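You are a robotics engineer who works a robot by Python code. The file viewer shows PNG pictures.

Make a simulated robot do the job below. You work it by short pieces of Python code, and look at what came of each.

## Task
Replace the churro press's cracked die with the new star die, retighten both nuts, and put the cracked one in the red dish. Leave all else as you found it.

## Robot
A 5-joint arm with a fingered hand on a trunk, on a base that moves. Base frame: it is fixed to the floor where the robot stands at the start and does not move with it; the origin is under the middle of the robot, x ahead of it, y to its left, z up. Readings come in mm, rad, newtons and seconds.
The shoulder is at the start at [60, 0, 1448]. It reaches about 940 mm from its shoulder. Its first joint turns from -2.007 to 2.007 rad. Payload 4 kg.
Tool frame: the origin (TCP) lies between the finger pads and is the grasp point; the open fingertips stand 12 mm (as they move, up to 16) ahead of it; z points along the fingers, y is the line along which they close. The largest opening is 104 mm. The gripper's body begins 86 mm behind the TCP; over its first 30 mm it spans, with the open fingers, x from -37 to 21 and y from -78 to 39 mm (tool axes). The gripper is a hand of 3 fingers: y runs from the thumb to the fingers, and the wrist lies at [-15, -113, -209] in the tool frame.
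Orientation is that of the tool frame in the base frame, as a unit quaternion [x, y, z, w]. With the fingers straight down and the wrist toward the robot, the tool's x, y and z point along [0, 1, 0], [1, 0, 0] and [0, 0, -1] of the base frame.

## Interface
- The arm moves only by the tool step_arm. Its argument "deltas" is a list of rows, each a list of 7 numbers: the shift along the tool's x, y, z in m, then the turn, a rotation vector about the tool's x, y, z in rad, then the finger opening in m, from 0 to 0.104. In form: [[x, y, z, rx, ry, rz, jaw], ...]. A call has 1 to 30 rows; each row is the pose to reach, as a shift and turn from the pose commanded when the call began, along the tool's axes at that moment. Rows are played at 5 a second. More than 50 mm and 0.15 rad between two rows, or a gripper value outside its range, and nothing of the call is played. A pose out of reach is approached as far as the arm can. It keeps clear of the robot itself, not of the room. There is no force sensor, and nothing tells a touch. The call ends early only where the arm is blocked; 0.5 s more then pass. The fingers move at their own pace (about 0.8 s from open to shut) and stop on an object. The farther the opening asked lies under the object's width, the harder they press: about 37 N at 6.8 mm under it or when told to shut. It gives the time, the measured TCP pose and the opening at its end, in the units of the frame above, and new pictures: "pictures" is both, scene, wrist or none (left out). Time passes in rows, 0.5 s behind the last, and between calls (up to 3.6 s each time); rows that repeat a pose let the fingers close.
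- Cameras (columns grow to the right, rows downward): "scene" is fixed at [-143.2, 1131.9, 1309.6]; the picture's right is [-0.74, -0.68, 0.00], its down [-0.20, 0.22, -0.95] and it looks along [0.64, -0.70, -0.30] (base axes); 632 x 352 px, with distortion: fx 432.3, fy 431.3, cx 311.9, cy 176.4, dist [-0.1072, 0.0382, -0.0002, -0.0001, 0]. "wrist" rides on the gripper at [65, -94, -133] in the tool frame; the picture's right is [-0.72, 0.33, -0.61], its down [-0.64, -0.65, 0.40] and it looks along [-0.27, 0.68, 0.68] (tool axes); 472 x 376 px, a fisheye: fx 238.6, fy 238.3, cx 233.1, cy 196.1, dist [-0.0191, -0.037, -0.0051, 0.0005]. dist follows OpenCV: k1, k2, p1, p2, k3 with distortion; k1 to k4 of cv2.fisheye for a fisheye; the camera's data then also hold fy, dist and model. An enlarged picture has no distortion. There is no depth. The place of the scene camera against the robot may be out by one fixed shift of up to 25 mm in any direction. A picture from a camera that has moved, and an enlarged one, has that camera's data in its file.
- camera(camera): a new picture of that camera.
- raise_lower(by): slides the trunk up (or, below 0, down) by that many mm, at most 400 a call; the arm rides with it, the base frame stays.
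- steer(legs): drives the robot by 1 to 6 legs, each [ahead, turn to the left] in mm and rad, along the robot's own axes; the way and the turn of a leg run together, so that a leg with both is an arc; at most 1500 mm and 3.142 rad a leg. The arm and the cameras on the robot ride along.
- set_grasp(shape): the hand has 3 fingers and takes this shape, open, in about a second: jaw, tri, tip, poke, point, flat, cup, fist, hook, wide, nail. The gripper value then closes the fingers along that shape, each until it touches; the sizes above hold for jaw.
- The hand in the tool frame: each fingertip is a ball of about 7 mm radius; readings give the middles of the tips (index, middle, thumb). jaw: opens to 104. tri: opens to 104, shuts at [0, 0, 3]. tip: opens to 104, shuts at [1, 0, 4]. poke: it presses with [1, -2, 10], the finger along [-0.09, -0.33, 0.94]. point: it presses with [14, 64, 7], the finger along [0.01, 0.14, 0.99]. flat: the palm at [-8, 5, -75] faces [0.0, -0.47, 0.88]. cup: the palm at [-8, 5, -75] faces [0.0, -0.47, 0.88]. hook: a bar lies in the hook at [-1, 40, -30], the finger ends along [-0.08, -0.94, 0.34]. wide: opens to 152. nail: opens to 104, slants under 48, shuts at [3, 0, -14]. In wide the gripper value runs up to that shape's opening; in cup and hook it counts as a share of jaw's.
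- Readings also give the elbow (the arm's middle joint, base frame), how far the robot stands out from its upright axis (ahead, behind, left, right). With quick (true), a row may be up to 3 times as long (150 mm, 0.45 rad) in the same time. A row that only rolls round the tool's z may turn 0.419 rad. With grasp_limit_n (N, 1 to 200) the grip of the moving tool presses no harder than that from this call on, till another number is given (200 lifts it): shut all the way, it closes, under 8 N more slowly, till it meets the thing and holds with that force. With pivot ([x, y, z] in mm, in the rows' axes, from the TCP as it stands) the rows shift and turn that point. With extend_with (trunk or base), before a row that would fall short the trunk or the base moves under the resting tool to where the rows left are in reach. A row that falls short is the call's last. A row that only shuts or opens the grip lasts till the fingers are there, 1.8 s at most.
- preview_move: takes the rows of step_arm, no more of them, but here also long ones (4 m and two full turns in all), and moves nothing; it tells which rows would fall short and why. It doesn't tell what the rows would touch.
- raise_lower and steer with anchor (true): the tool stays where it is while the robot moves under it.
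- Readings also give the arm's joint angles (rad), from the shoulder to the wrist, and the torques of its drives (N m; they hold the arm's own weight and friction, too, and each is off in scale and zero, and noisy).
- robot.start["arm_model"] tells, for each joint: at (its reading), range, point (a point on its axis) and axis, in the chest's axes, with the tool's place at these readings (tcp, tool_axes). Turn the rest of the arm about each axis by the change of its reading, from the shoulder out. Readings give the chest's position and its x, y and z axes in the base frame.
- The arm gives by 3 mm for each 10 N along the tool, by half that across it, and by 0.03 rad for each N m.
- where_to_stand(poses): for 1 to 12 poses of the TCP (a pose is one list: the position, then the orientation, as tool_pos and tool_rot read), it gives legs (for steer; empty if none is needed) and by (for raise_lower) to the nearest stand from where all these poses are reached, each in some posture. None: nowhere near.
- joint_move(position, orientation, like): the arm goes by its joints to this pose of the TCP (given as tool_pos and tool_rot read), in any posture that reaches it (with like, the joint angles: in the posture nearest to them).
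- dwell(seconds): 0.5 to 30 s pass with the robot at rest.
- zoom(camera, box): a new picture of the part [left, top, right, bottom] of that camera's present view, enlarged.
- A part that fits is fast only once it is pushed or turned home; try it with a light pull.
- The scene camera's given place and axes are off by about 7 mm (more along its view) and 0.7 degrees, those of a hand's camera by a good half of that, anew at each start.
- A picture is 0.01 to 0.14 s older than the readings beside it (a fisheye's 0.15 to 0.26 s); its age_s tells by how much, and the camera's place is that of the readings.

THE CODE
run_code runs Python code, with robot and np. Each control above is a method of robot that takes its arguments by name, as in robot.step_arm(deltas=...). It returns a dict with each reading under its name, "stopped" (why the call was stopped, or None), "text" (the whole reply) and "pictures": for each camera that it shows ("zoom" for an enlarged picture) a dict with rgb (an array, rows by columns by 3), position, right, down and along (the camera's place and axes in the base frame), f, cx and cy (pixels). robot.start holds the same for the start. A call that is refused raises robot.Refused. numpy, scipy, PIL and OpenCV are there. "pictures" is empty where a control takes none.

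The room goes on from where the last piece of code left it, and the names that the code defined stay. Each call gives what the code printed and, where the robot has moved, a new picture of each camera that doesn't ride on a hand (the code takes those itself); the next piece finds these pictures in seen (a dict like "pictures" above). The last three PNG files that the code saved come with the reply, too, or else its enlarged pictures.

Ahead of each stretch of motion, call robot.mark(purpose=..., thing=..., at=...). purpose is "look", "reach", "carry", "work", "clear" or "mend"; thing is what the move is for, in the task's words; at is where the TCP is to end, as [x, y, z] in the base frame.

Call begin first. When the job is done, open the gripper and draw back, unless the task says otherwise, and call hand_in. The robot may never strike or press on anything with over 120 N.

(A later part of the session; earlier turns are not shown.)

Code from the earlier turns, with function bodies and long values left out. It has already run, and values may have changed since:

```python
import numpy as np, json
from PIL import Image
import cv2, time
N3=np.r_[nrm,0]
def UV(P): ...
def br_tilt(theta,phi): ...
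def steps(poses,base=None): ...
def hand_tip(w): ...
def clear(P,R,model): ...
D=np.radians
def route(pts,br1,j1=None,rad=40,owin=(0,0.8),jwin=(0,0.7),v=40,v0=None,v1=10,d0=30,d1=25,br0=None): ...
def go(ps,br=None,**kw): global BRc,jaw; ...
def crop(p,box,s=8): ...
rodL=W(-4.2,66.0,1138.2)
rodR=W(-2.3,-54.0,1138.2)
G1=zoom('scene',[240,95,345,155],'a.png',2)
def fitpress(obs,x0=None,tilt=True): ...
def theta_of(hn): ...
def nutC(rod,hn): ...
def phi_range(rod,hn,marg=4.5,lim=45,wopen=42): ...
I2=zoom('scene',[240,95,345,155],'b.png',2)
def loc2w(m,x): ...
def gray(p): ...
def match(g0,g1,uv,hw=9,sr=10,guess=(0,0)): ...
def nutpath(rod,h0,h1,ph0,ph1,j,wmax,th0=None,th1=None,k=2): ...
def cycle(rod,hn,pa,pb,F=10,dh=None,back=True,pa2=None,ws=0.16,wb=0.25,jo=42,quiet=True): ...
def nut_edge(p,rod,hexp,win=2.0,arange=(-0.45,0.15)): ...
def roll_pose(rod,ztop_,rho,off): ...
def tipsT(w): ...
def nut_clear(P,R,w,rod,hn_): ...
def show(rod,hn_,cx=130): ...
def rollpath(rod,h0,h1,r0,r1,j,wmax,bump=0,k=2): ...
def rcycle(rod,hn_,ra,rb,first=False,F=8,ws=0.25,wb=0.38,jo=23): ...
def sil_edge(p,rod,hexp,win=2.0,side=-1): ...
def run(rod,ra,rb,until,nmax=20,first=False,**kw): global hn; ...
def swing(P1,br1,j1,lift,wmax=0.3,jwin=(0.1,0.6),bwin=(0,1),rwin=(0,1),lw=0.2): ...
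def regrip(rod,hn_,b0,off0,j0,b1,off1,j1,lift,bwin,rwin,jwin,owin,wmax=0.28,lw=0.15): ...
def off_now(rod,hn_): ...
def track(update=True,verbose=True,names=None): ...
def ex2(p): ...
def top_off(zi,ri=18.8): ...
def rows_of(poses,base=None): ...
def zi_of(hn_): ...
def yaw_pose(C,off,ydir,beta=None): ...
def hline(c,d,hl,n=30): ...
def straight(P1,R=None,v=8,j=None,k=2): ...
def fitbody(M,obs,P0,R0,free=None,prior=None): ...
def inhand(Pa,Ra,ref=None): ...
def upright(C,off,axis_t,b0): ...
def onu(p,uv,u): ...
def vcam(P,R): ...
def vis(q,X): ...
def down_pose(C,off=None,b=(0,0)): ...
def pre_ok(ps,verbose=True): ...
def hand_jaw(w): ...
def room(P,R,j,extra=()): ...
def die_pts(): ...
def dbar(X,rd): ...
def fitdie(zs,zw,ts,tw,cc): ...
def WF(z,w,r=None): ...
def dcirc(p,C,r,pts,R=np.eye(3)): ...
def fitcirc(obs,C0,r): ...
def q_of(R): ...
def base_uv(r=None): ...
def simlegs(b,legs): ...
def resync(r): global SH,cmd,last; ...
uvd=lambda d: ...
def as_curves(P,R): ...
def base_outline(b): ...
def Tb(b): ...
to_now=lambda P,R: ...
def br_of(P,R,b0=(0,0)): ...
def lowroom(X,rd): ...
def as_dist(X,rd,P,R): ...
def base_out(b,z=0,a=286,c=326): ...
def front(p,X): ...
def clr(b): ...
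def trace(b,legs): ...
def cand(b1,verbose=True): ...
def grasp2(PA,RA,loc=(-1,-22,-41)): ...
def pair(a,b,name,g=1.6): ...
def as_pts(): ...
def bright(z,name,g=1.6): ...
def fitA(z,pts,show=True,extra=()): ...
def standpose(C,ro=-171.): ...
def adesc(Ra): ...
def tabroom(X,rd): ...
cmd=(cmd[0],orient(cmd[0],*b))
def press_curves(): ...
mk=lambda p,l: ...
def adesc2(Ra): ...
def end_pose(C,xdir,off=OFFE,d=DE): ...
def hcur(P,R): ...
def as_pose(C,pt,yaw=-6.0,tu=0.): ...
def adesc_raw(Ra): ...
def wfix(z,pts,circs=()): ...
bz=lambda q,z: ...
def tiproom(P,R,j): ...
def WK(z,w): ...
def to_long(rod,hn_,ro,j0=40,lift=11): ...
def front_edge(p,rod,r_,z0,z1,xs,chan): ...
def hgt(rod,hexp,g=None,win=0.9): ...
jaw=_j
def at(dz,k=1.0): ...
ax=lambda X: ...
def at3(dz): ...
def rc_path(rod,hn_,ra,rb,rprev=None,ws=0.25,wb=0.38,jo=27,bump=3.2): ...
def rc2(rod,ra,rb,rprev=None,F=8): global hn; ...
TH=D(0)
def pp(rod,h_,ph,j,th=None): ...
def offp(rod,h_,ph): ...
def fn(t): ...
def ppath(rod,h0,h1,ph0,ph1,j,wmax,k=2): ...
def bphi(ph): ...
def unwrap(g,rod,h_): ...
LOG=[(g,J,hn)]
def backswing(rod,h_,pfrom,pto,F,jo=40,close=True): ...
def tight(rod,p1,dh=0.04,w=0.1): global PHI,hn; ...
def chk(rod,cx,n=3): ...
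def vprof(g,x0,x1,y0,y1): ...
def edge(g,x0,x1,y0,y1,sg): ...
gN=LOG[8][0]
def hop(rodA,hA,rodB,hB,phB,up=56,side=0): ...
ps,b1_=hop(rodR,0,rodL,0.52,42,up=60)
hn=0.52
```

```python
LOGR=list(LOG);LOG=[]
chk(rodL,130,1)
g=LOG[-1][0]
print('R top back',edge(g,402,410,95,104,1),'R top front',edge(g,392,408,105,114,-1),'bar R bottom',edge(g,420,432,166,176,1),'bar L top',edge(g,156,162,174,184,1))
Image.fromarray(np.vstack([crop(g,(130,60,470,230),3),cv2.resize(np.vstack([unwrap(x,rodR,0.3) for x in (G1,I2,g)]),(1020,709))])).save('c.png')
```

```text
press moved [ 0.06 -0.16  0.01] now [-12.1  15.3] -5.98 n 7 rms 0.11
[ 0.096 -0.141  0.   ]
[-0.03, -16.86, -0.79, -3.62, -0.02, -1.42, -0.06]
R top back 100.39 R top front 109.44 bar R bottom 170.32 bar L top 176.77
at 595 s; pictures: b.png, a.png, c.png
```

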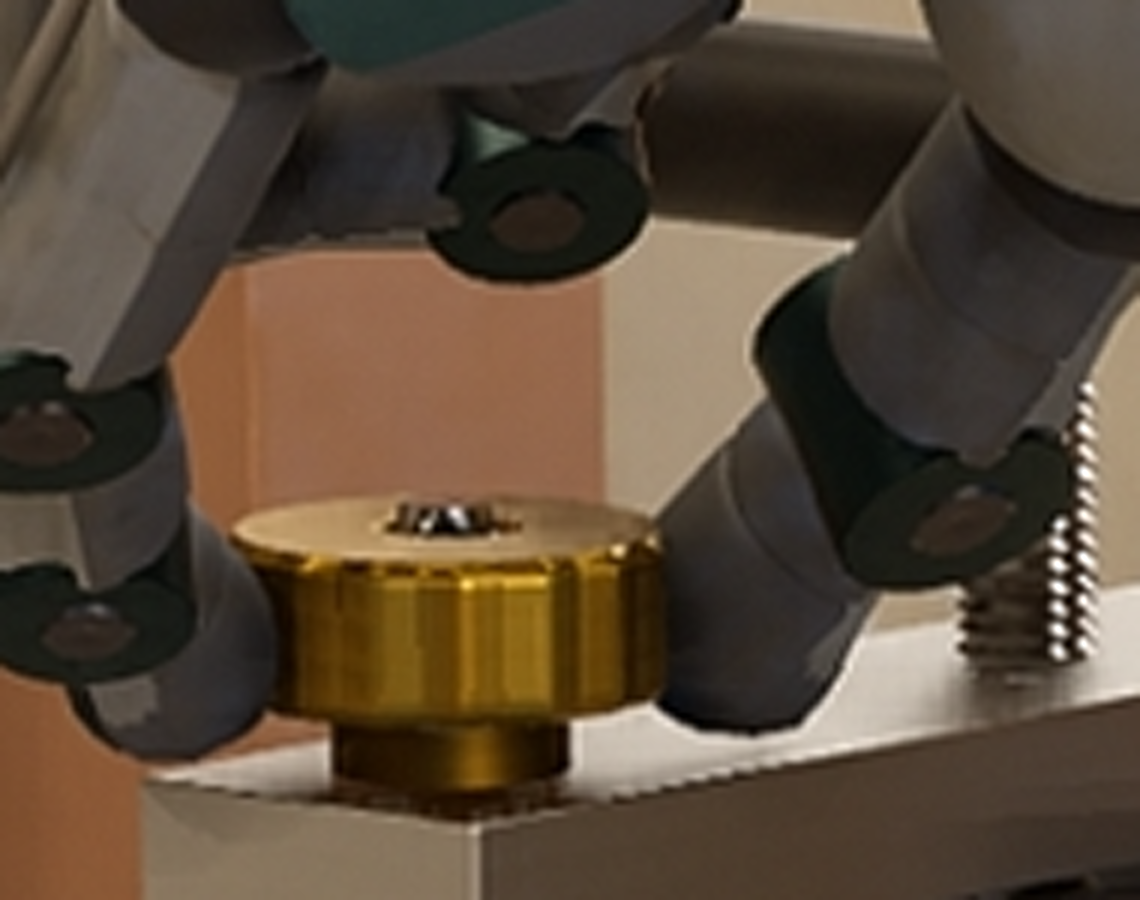

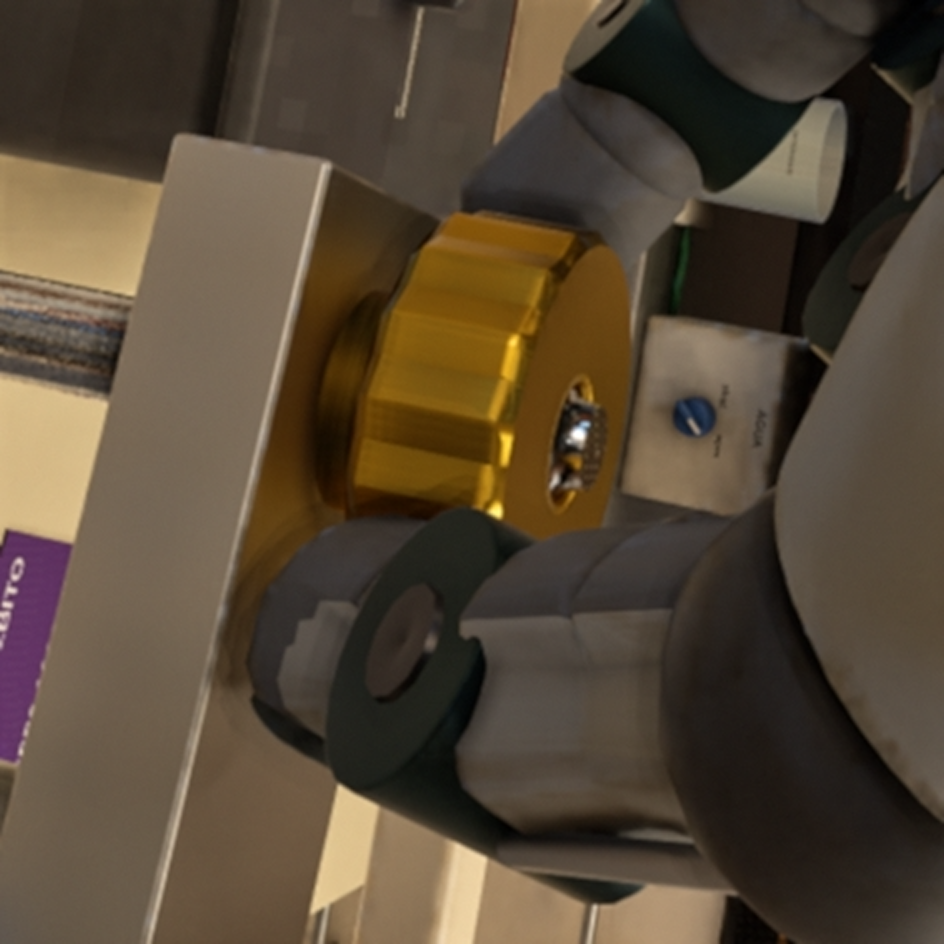

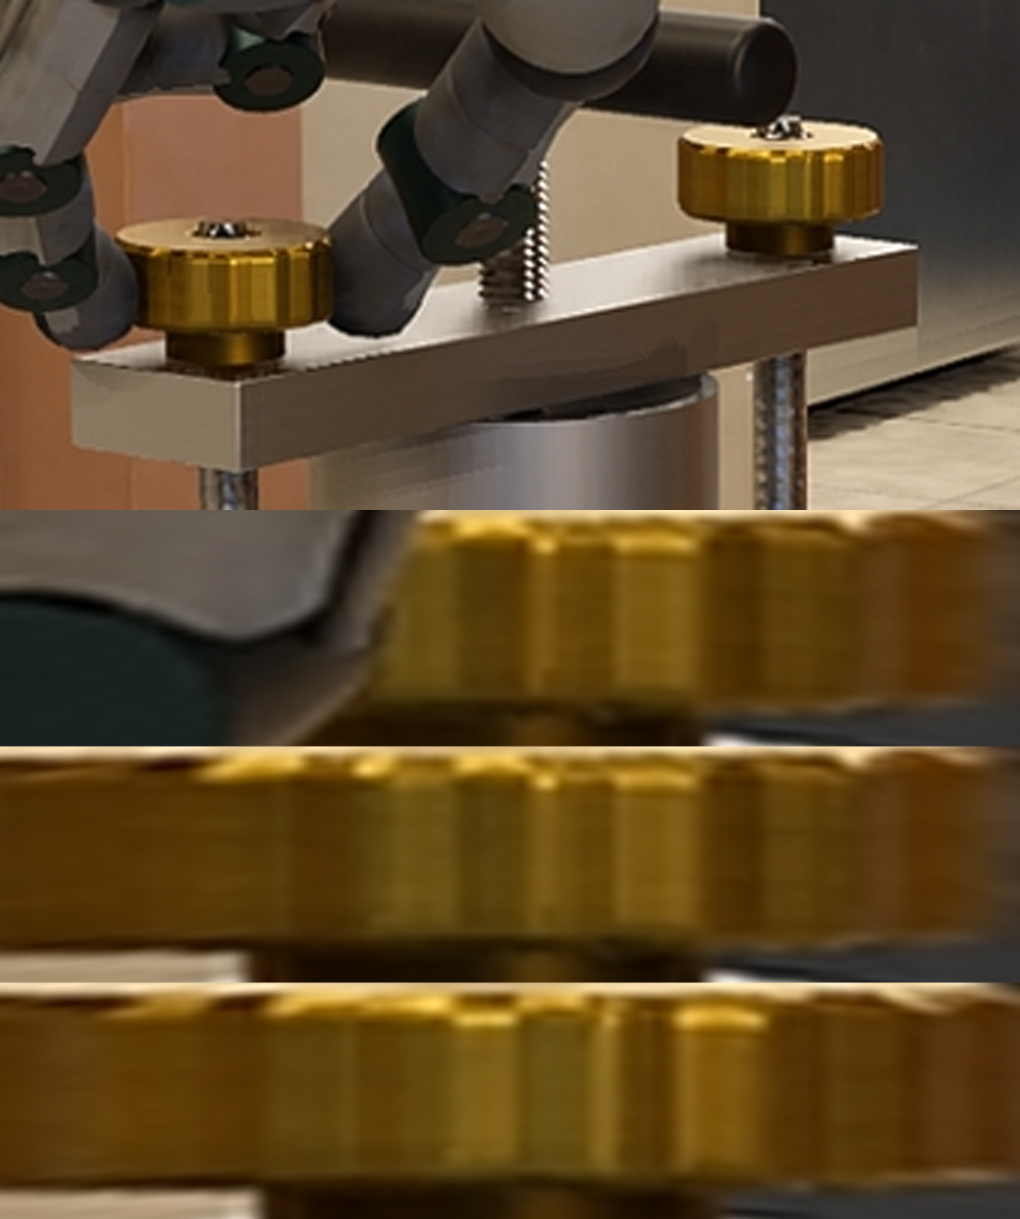

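```python
robot.mark(purpose='work',thing='left nut',at=pp(rodL,0.3,-20,0)[0].round(1).tolist())
PHI=42
def tight(rod,p1,dh=0.04,w=0.1,F=37):
    global PHI,hn
    r=go(ppath(rod,hn,hn-dh,PHI,p1,20,w,k=1),bphi(p1),grasp_limit_n=F);PHI=p1;hn-=dh;return r
r=tight(rodL,9,dh=0.1,w=0.13,F=20)
```

```text
t 597.3 uvz [  -4.    76.2 1133.1] err uvz [ 0.6  0.  -0.7] [-0.001  0.002 -0.001] w 22.7 tq [  1.58 -17.88  -5.57  -1.28   0.02] tips [[0.6, 18.4, 4.3], [-7.8, -1.2, -59.4], [-0.1, -19.3, 3.2]]
at 597 s; pictures: scene
```

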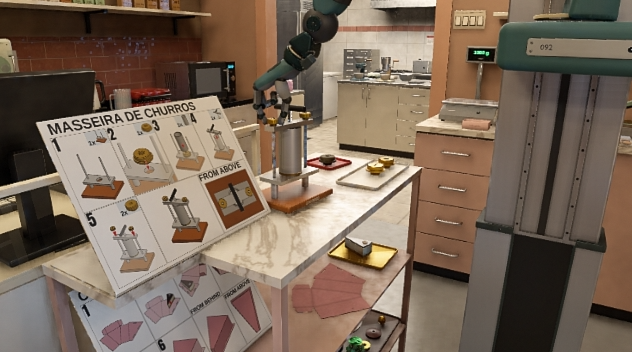

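```python
chk(rodL,130,2)
g=LOG[-1][0];print('bar R bottom',edge(g,420,432,166,176,1),'bar L top',edge(g,156,162,174,184,1),'bar L bottom',[edge(x[0],165,195,208,218,-1) for x in LOGR[4:]+LOG])
```

```text
press moved [ 0.07 -0.16  0.02] now [-12.1  15.3] -5.97 n 7 rms 0.13
[ 0.104 -0.138  0.   ]
[1.58, -17.88, -0.8, -5.57, -0.04, -1.28, 0.02]
bar R bottom 170.35 bar L top 179.73 bar L bottom [212.39, 212.41, 212.22, 212.65, 214.2, 212.25, 212.98]
at 597 s; pictures: b.png, a.png, c.png
```

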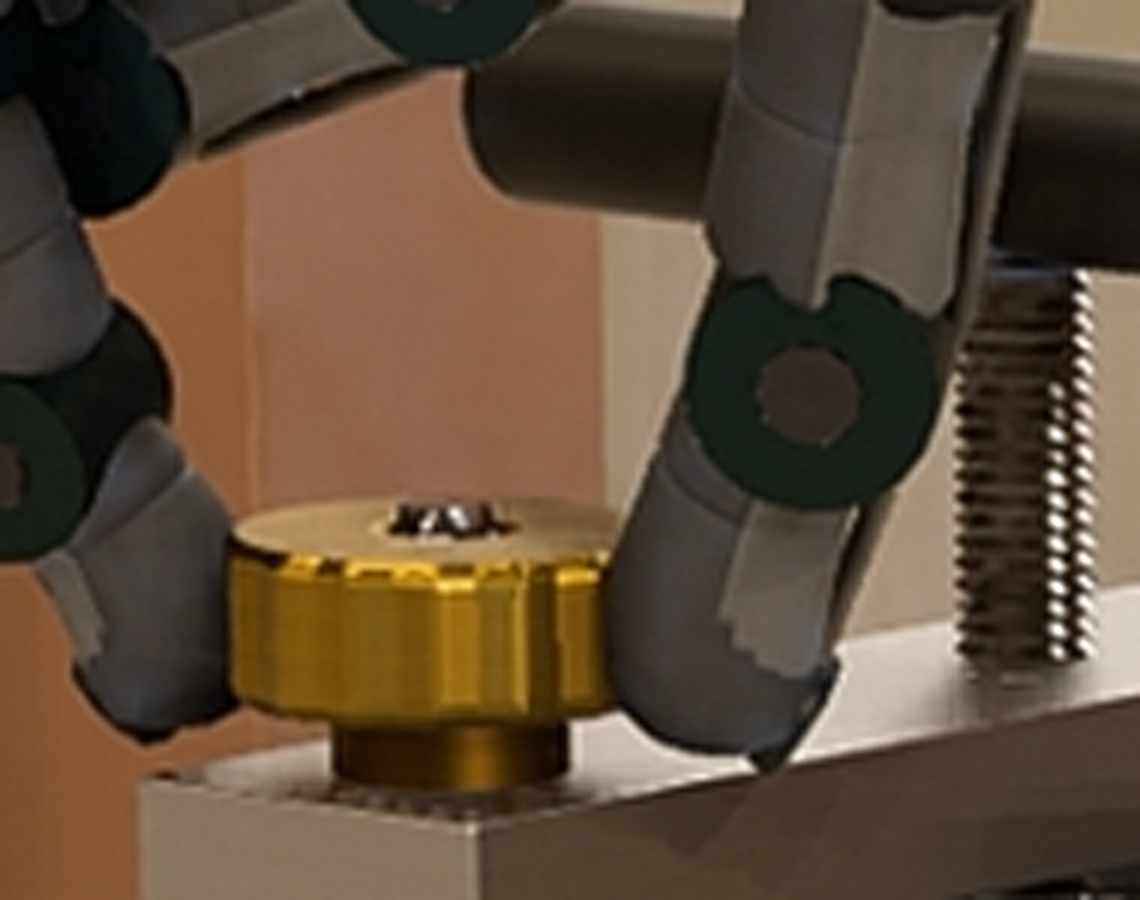

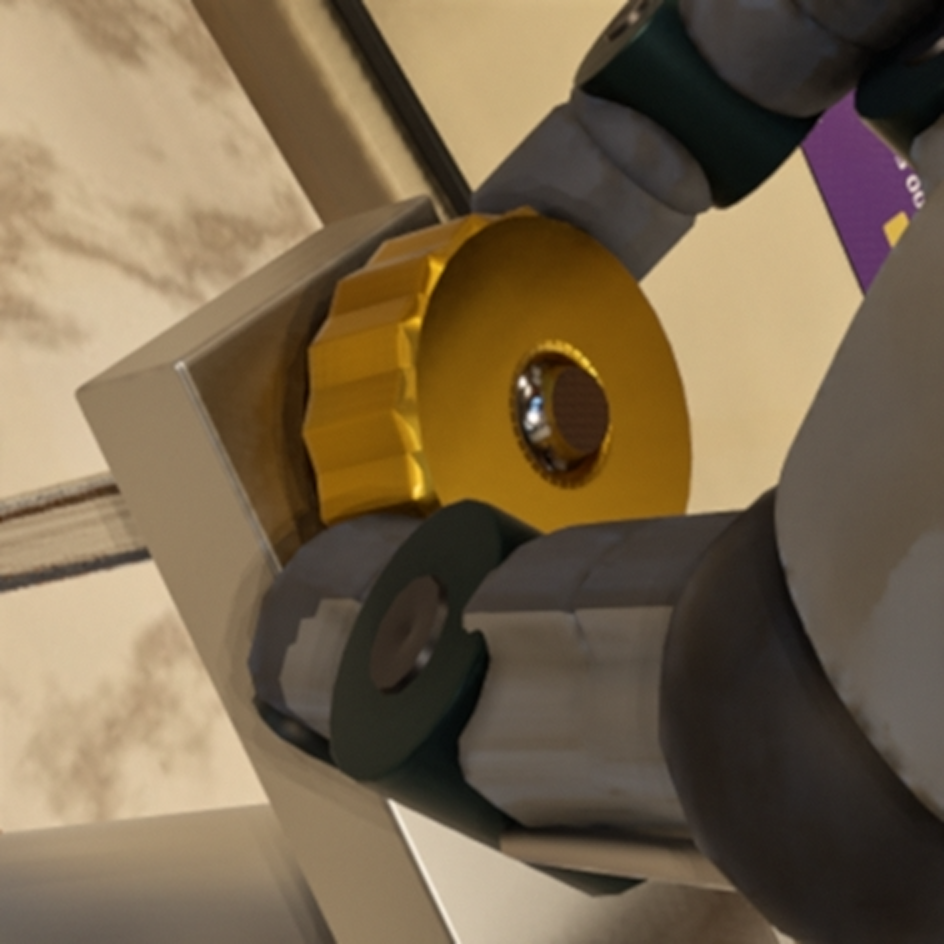

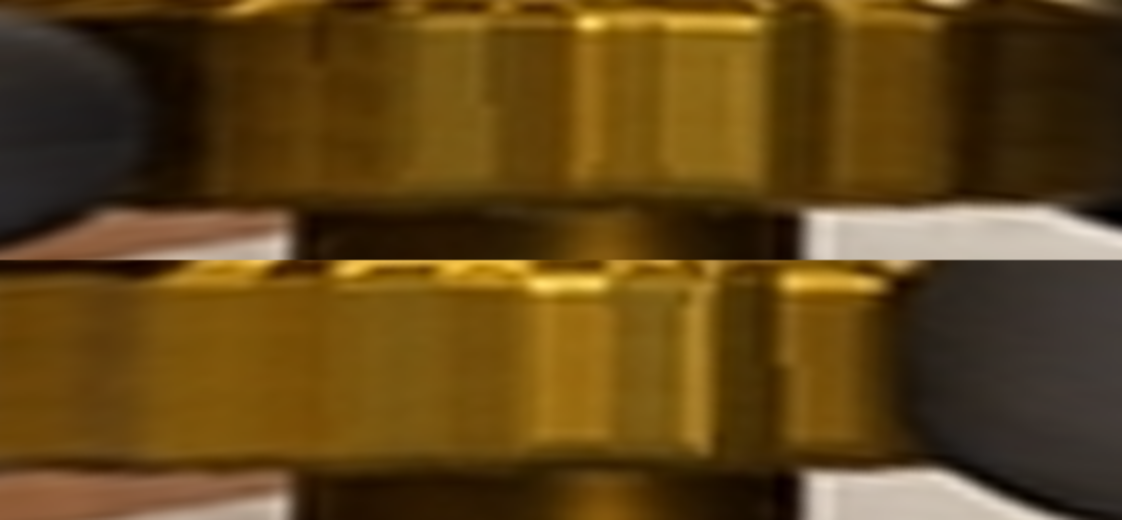

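```python
r=tight(rodL,-20,dh=0.125,w=0.13,F=20)
```

```text
t 599.2 uvz [  -3.5   74.2 1133.2] err uvz [ 1.3  0.8 -0.3] [ 0.002 -0.002 -0.001] w 22.9 tq [  3.35 -16.75  -4.46  -1.24  -0.03] tips [[1.0, 18.2, 3.5], [-7.8, -1.2, -59.4], [1.1, -18.5, 3.2]]
at 599 s; pictures: scene
```

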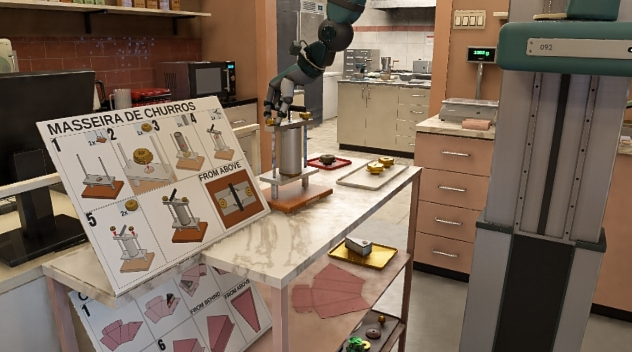

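```python
chk(rodL,130,3)
```

```text
press moved [ 0.07 -0.14  0.  ] now [-12.1  15.3] -5.99 n 7 rms 0.15
[ 0.097 -0.12   0.   ]
[3.35, -16.75, -0.96, -4.46, -0.04, -1.24, -0.03]
at 599 s; pictures: b.png, a.png, c.png
```

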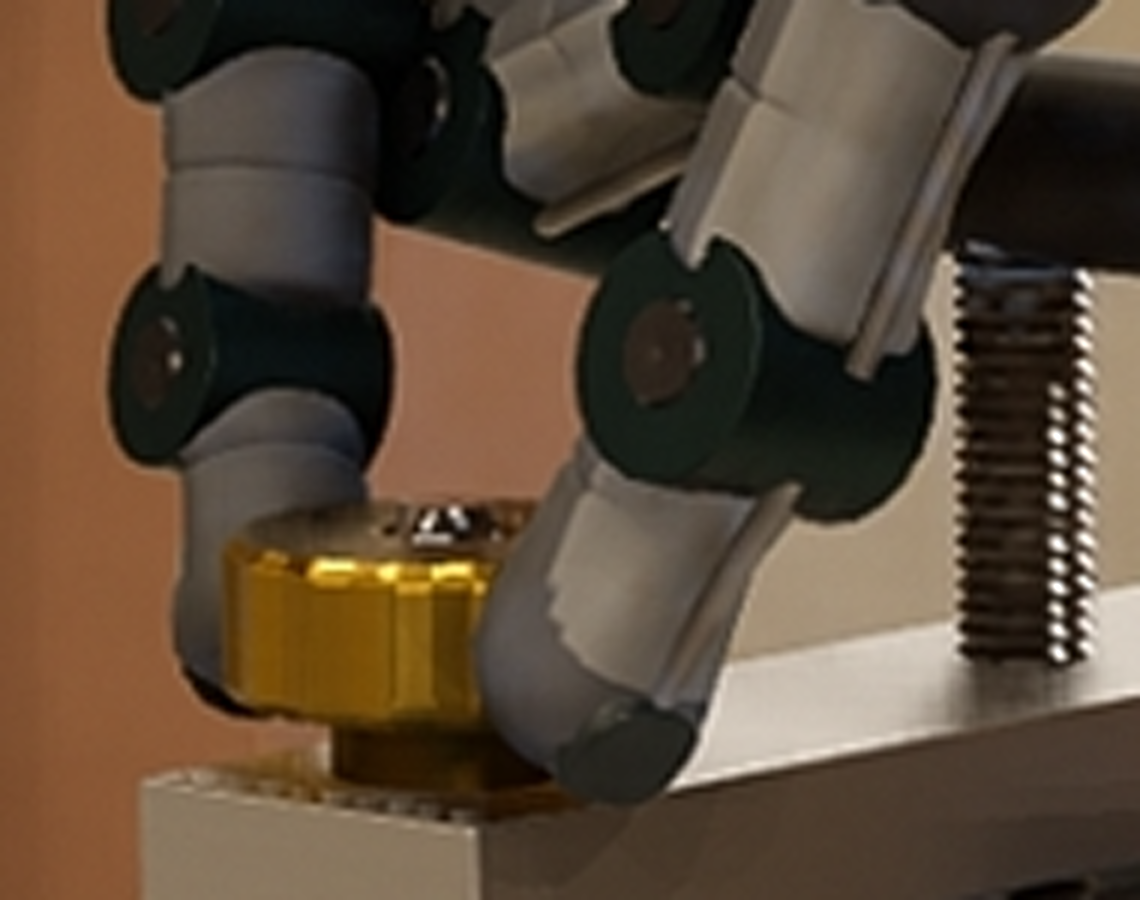

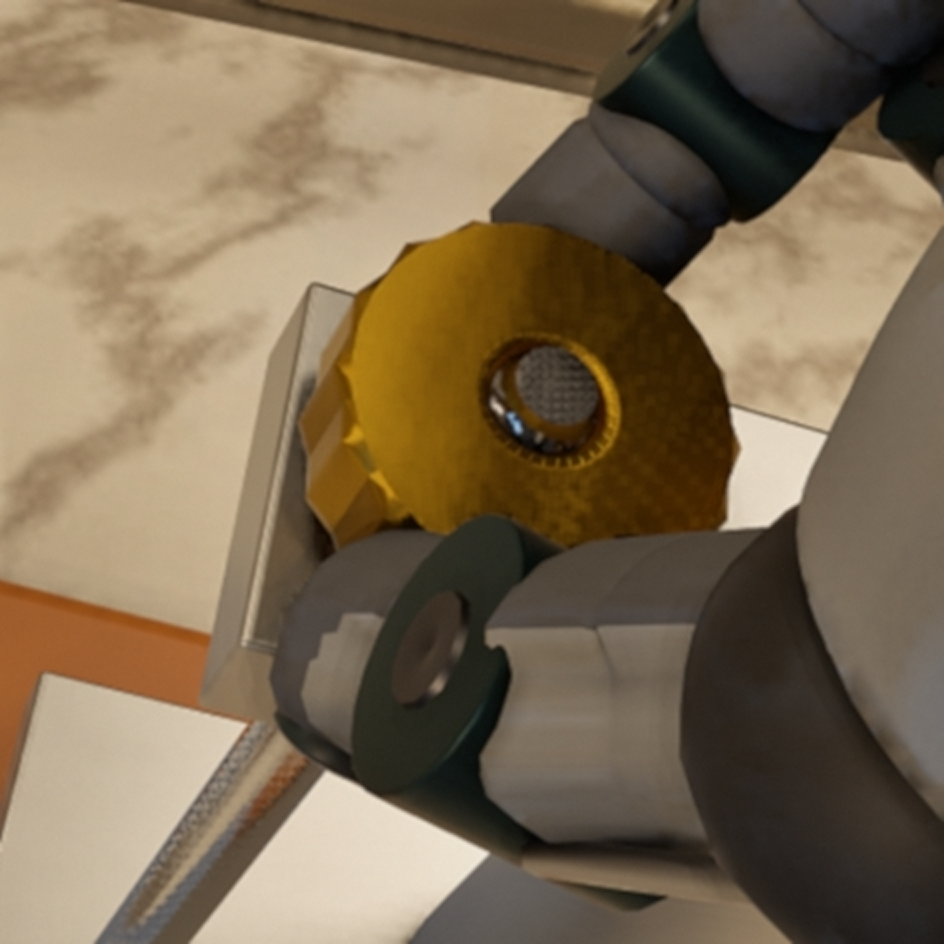

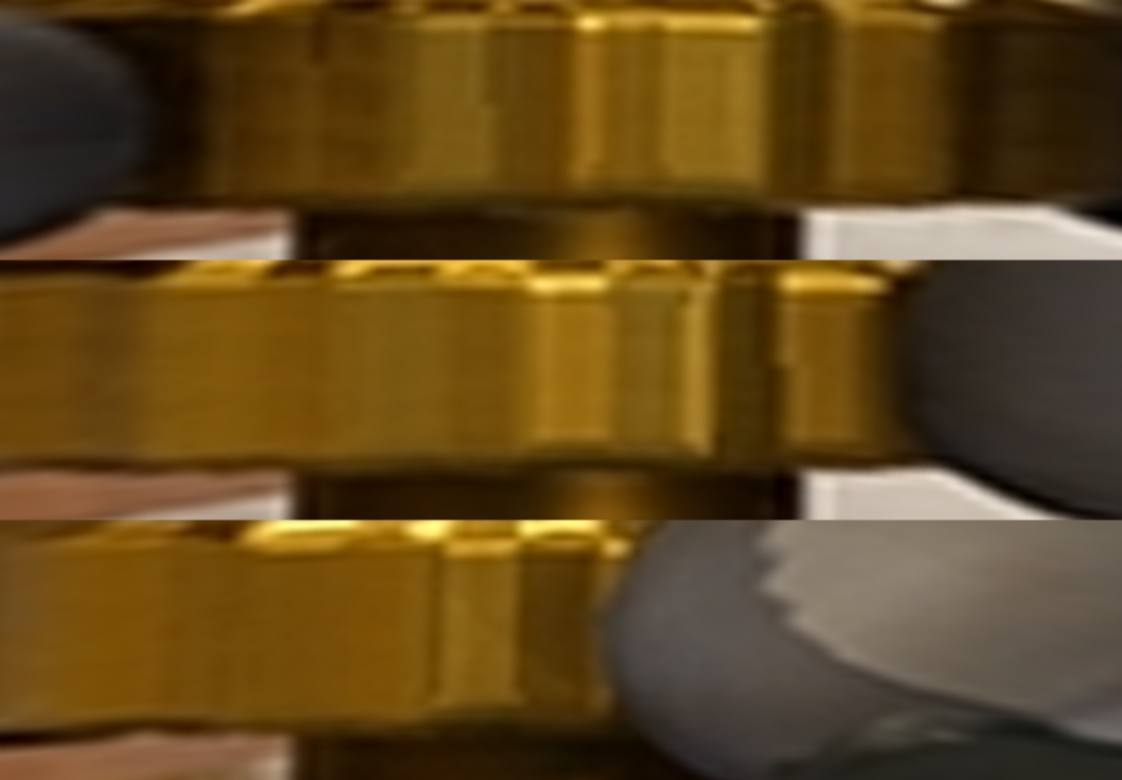

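```python
hn=0.3
r=backswing(rodL,hn,-20,40,37);PHI=40
```

```text
t 603.3 uvz [  -7.8   79.3 1130.9] err uvz [-1.2  1.4 -2. ] [-0.     0.005  0.001] w 22.6 tq [  3.72 -17.8   -4.8   -1.76  -0.31] tips [[2.1, 14.9, 3.1], [-9.4, -4.2, -52.5], [1.6, -17.5, 2.1]]
at 603 s; pictures: scene
```

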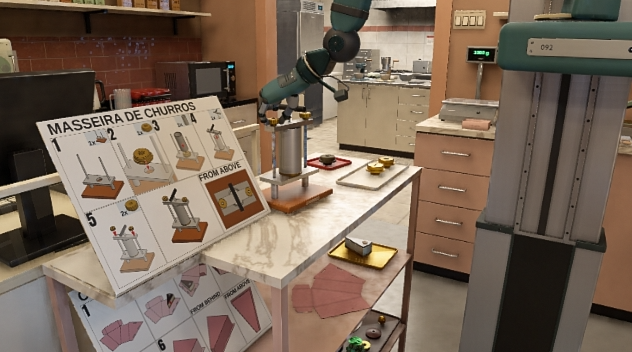

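```python
chk(rodL,130,4)
for x in LOG: print(edge(x[0],216,224,128,138,-1),edge(x[0],196,212,140,148,-1),edge(x[0],420,432,166,176,1))
```

```text
press moved [ 0.06 -0.11  0.01] now [-12.1  15.4] -5.98 n 7 rms 0.17
[ 0.084 -0.09   0.   ]
[3.72, -17.8, -0.98, -4.8, -0.02, -1.76, -0.31]
132.29 143.42 170.32
132.41 143.99 170.35
132.86 140.38 170.3
132.96 143.9 170.44
at 604 s; pictures: b.png, a.png, c.png
```

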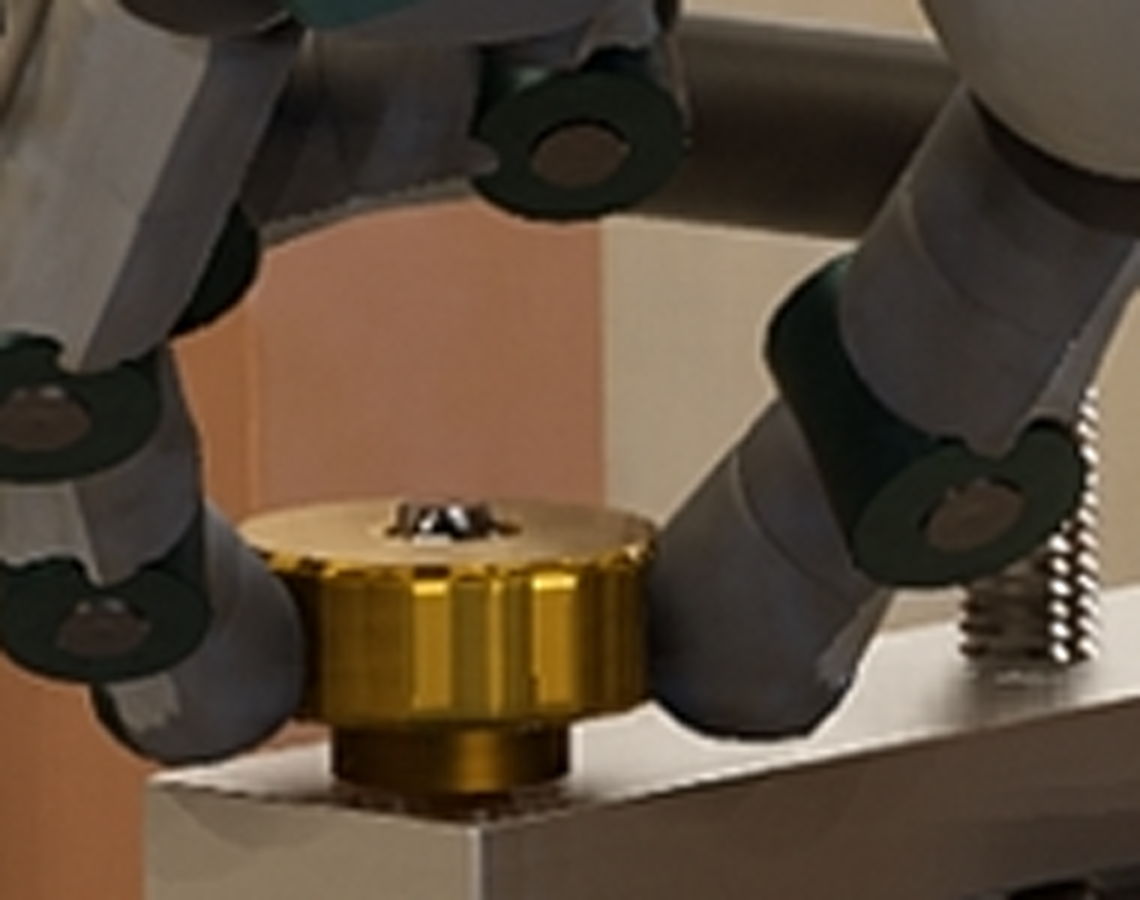

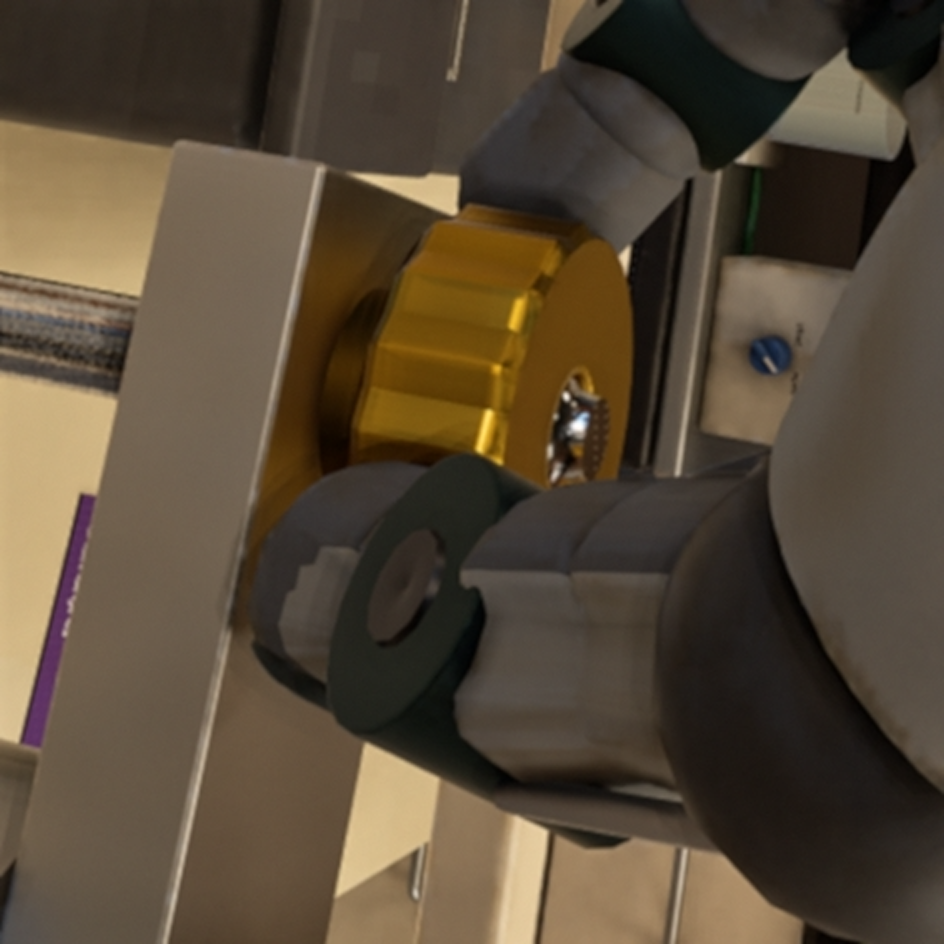

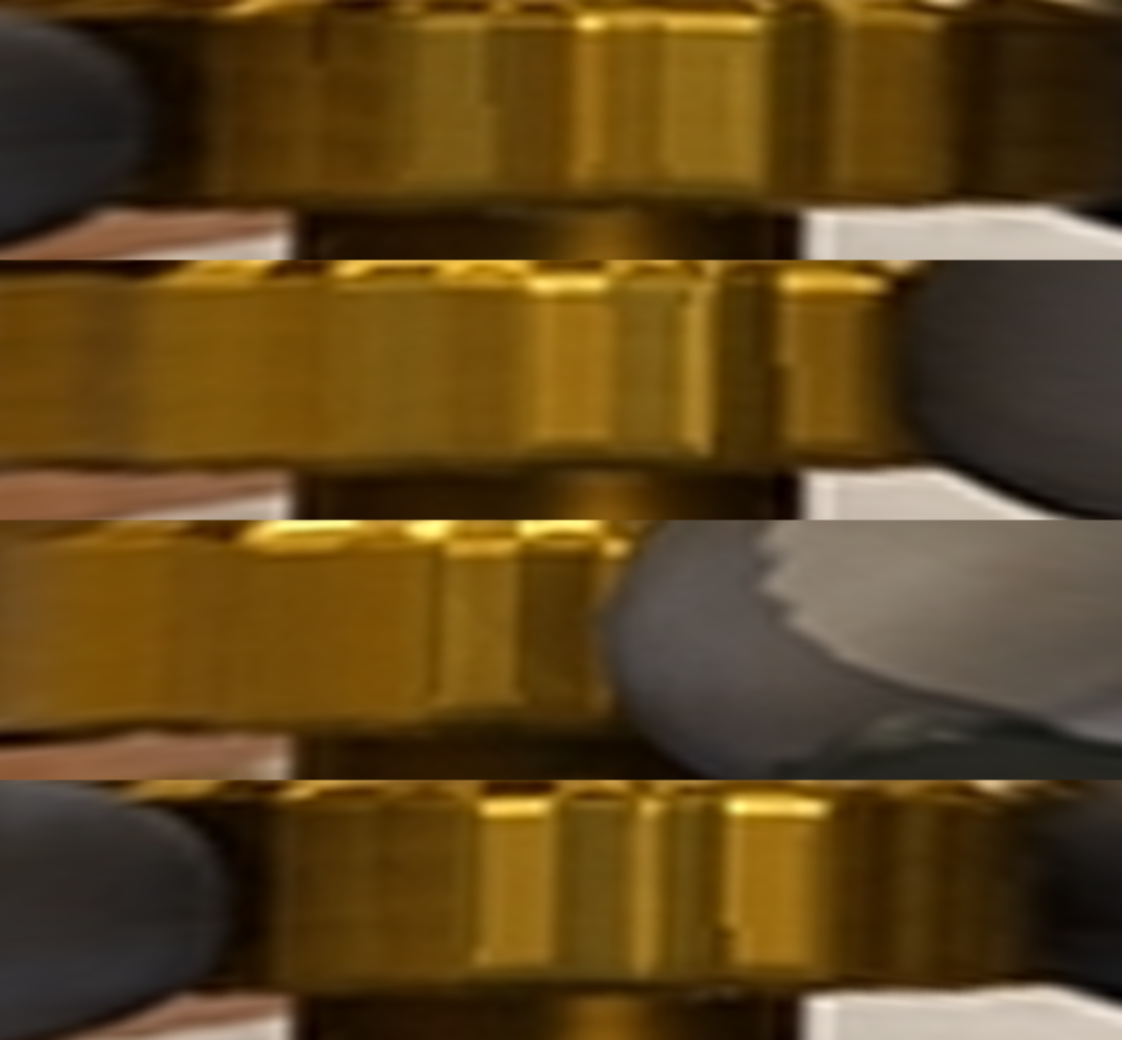

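```python
robot.mark(purpose='mend',thing='left nut',at=cmd[0].round(1).tolist())
r=go([pp(rodL,hn,40,36),pp(rodL,hn,40,20)],bphi(40),grasp_limit_n=18)
```

```text
t 606.2 uvz [  -6.8   79.2 1131.7] err uvz [-0.1  1.3 -1.2] [0.002 0.003 0.001] w 23.9 tq [  1.49 -17.15  -3.59  -1.39  -0.05] tips [[0.3, 16.9, 3.1], [-8.4, -2.8, -52.0], [0.6, -20.8, 2.4]]
at 606 s; pictures: scene
```

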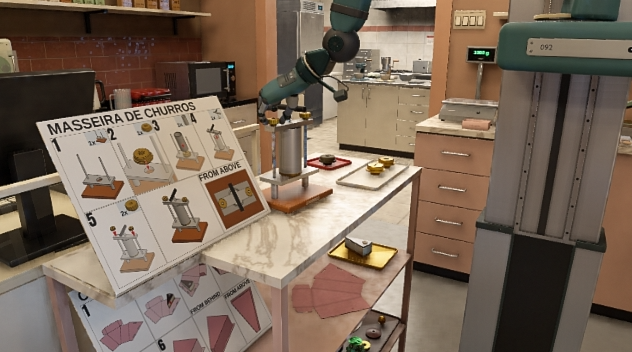

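```python
chk(rodL,130,2)
```

```text
press moved [ 0.07 -0.1   0.01] now [-12.1  15.4] -5.98 n 7 rms 0.18
[ 0.087 -0.086  0.   ]
[1.49, -17.15, -0.85, -3.59, 0.01, -1.39, -0.05]
at 606 s; pictures: b.png, a.png, c.png
```

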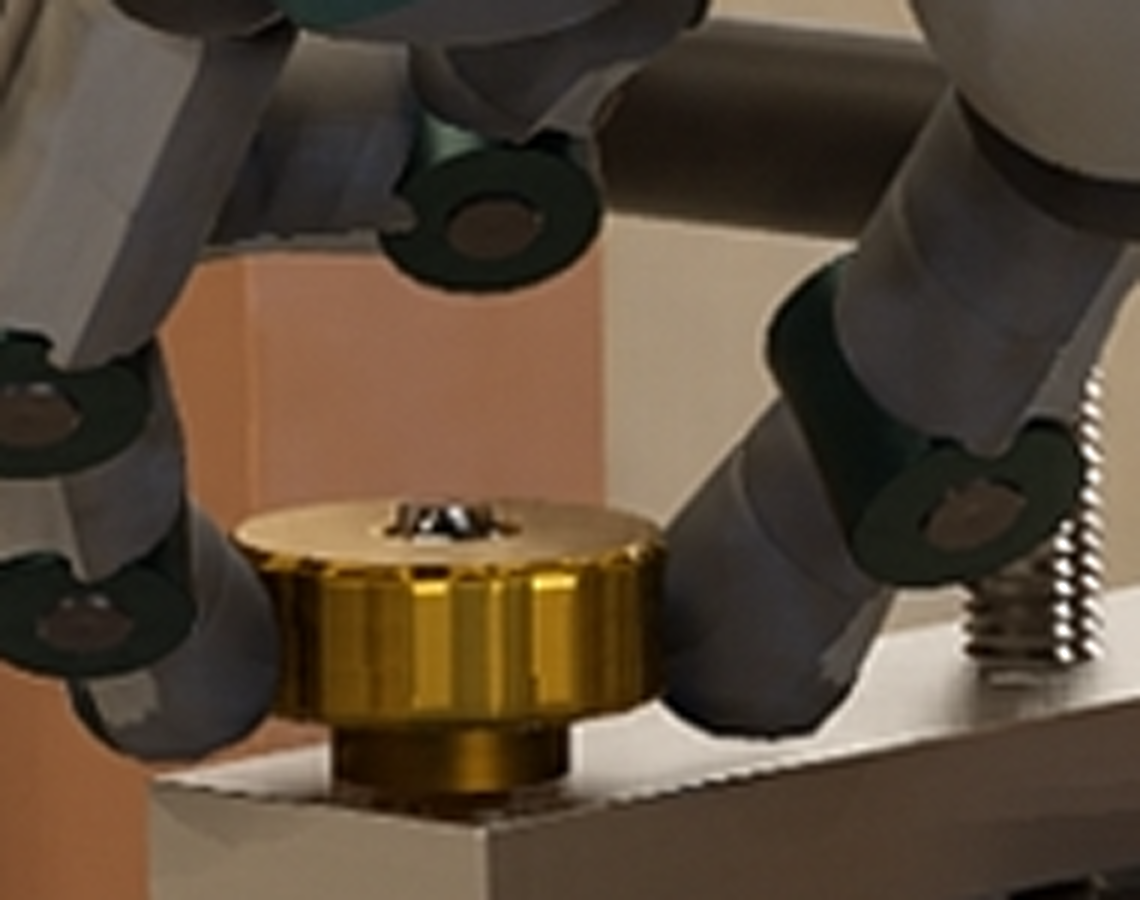

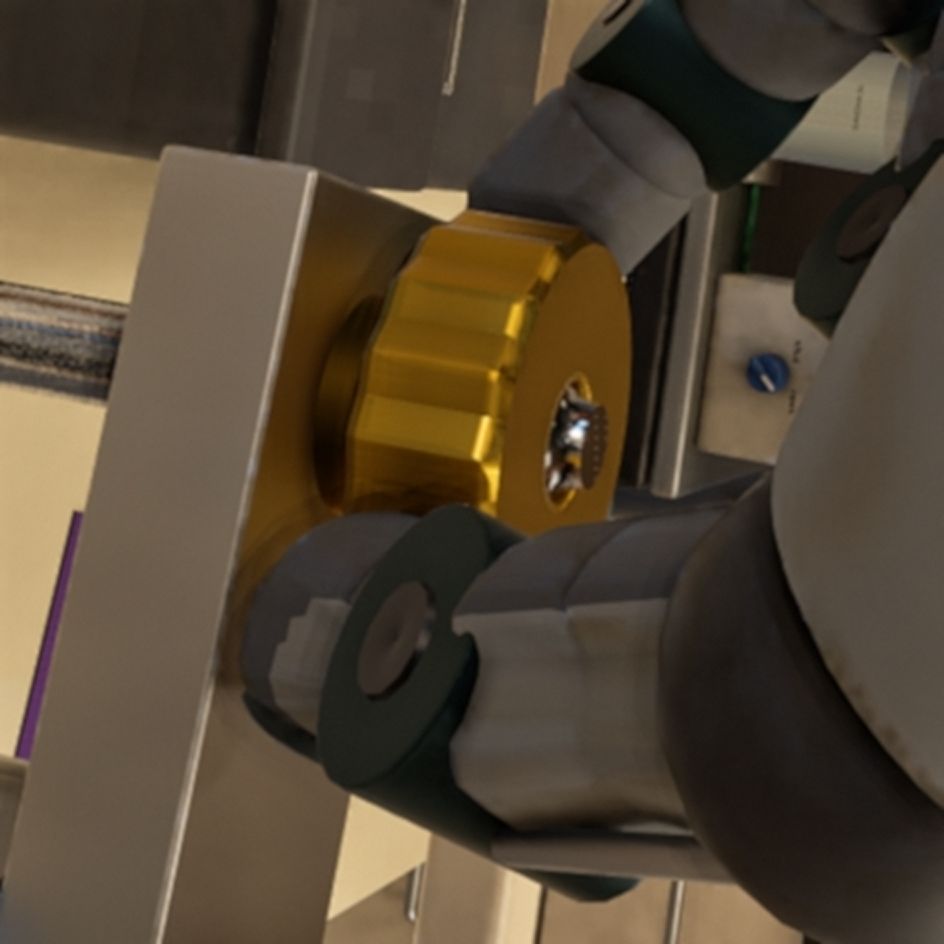

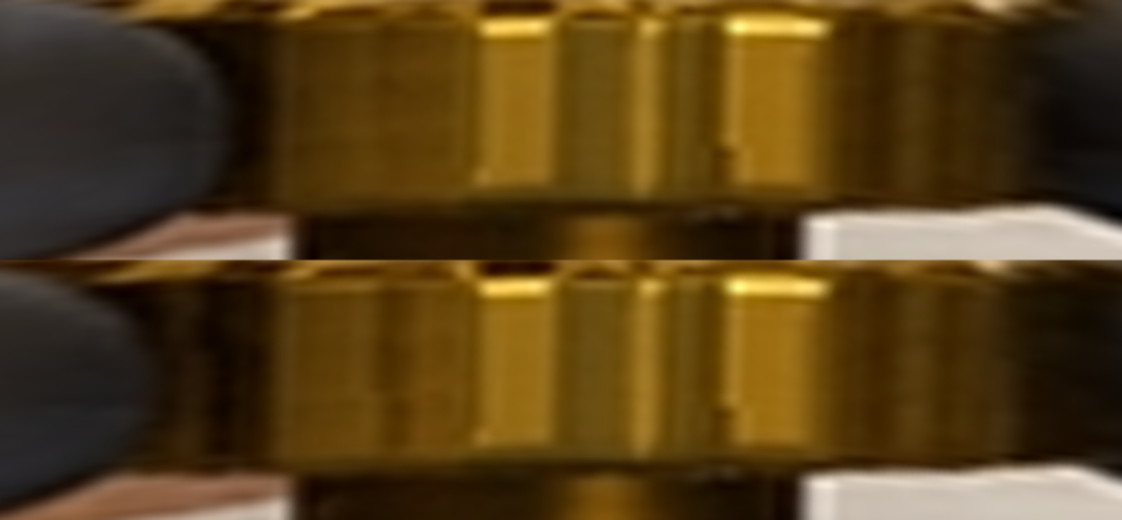

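```python
robot.mark(purpose='work',thing='left nut',at=pp(rodL,0.1,-20,0)[0].round(1).tolist())
r=tight(rodL,8,dh=0.1,w=0.12,F=22)
```

```text
t 608.1 uvz [  -3.8   77.5 1132.6] err uvz [ 0.7  1.4 -0.9] [-0.001  0.001  0.001] w 23.2 tq [  5.21 -16.56  -4.54  -0.92  -0.26] tips [[0.3, 16.9, 3.1], [-8.2, -2.4, -58.4], [1.6, -19.0, 2.7]]
at 608 s; pictures: scene
```

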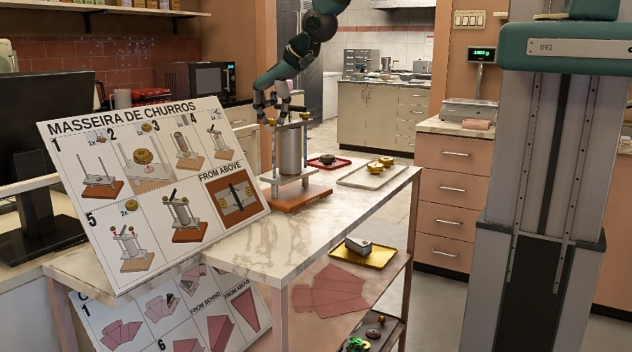

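```python
chk(rodL,130,2)
for x in LOG[-3:]: print(edge(x[0],216,224,128,138,-1),edge(x[0],420,432,166,176,1))
```

```text
press moved [ 0.07 -0.12  0.02] now [-12.1  15.4] -5.97 n 7 rms 0.19
[ 0.092 -0.102  0.   ]
[5.21, -16.56, -0.93, -4.54, -0.01, -0.92, -0.26]
132.96 170.44
132.79 170.49
133.52 170.63
at 608 s; pictures: b.png, a.png, c.png
```

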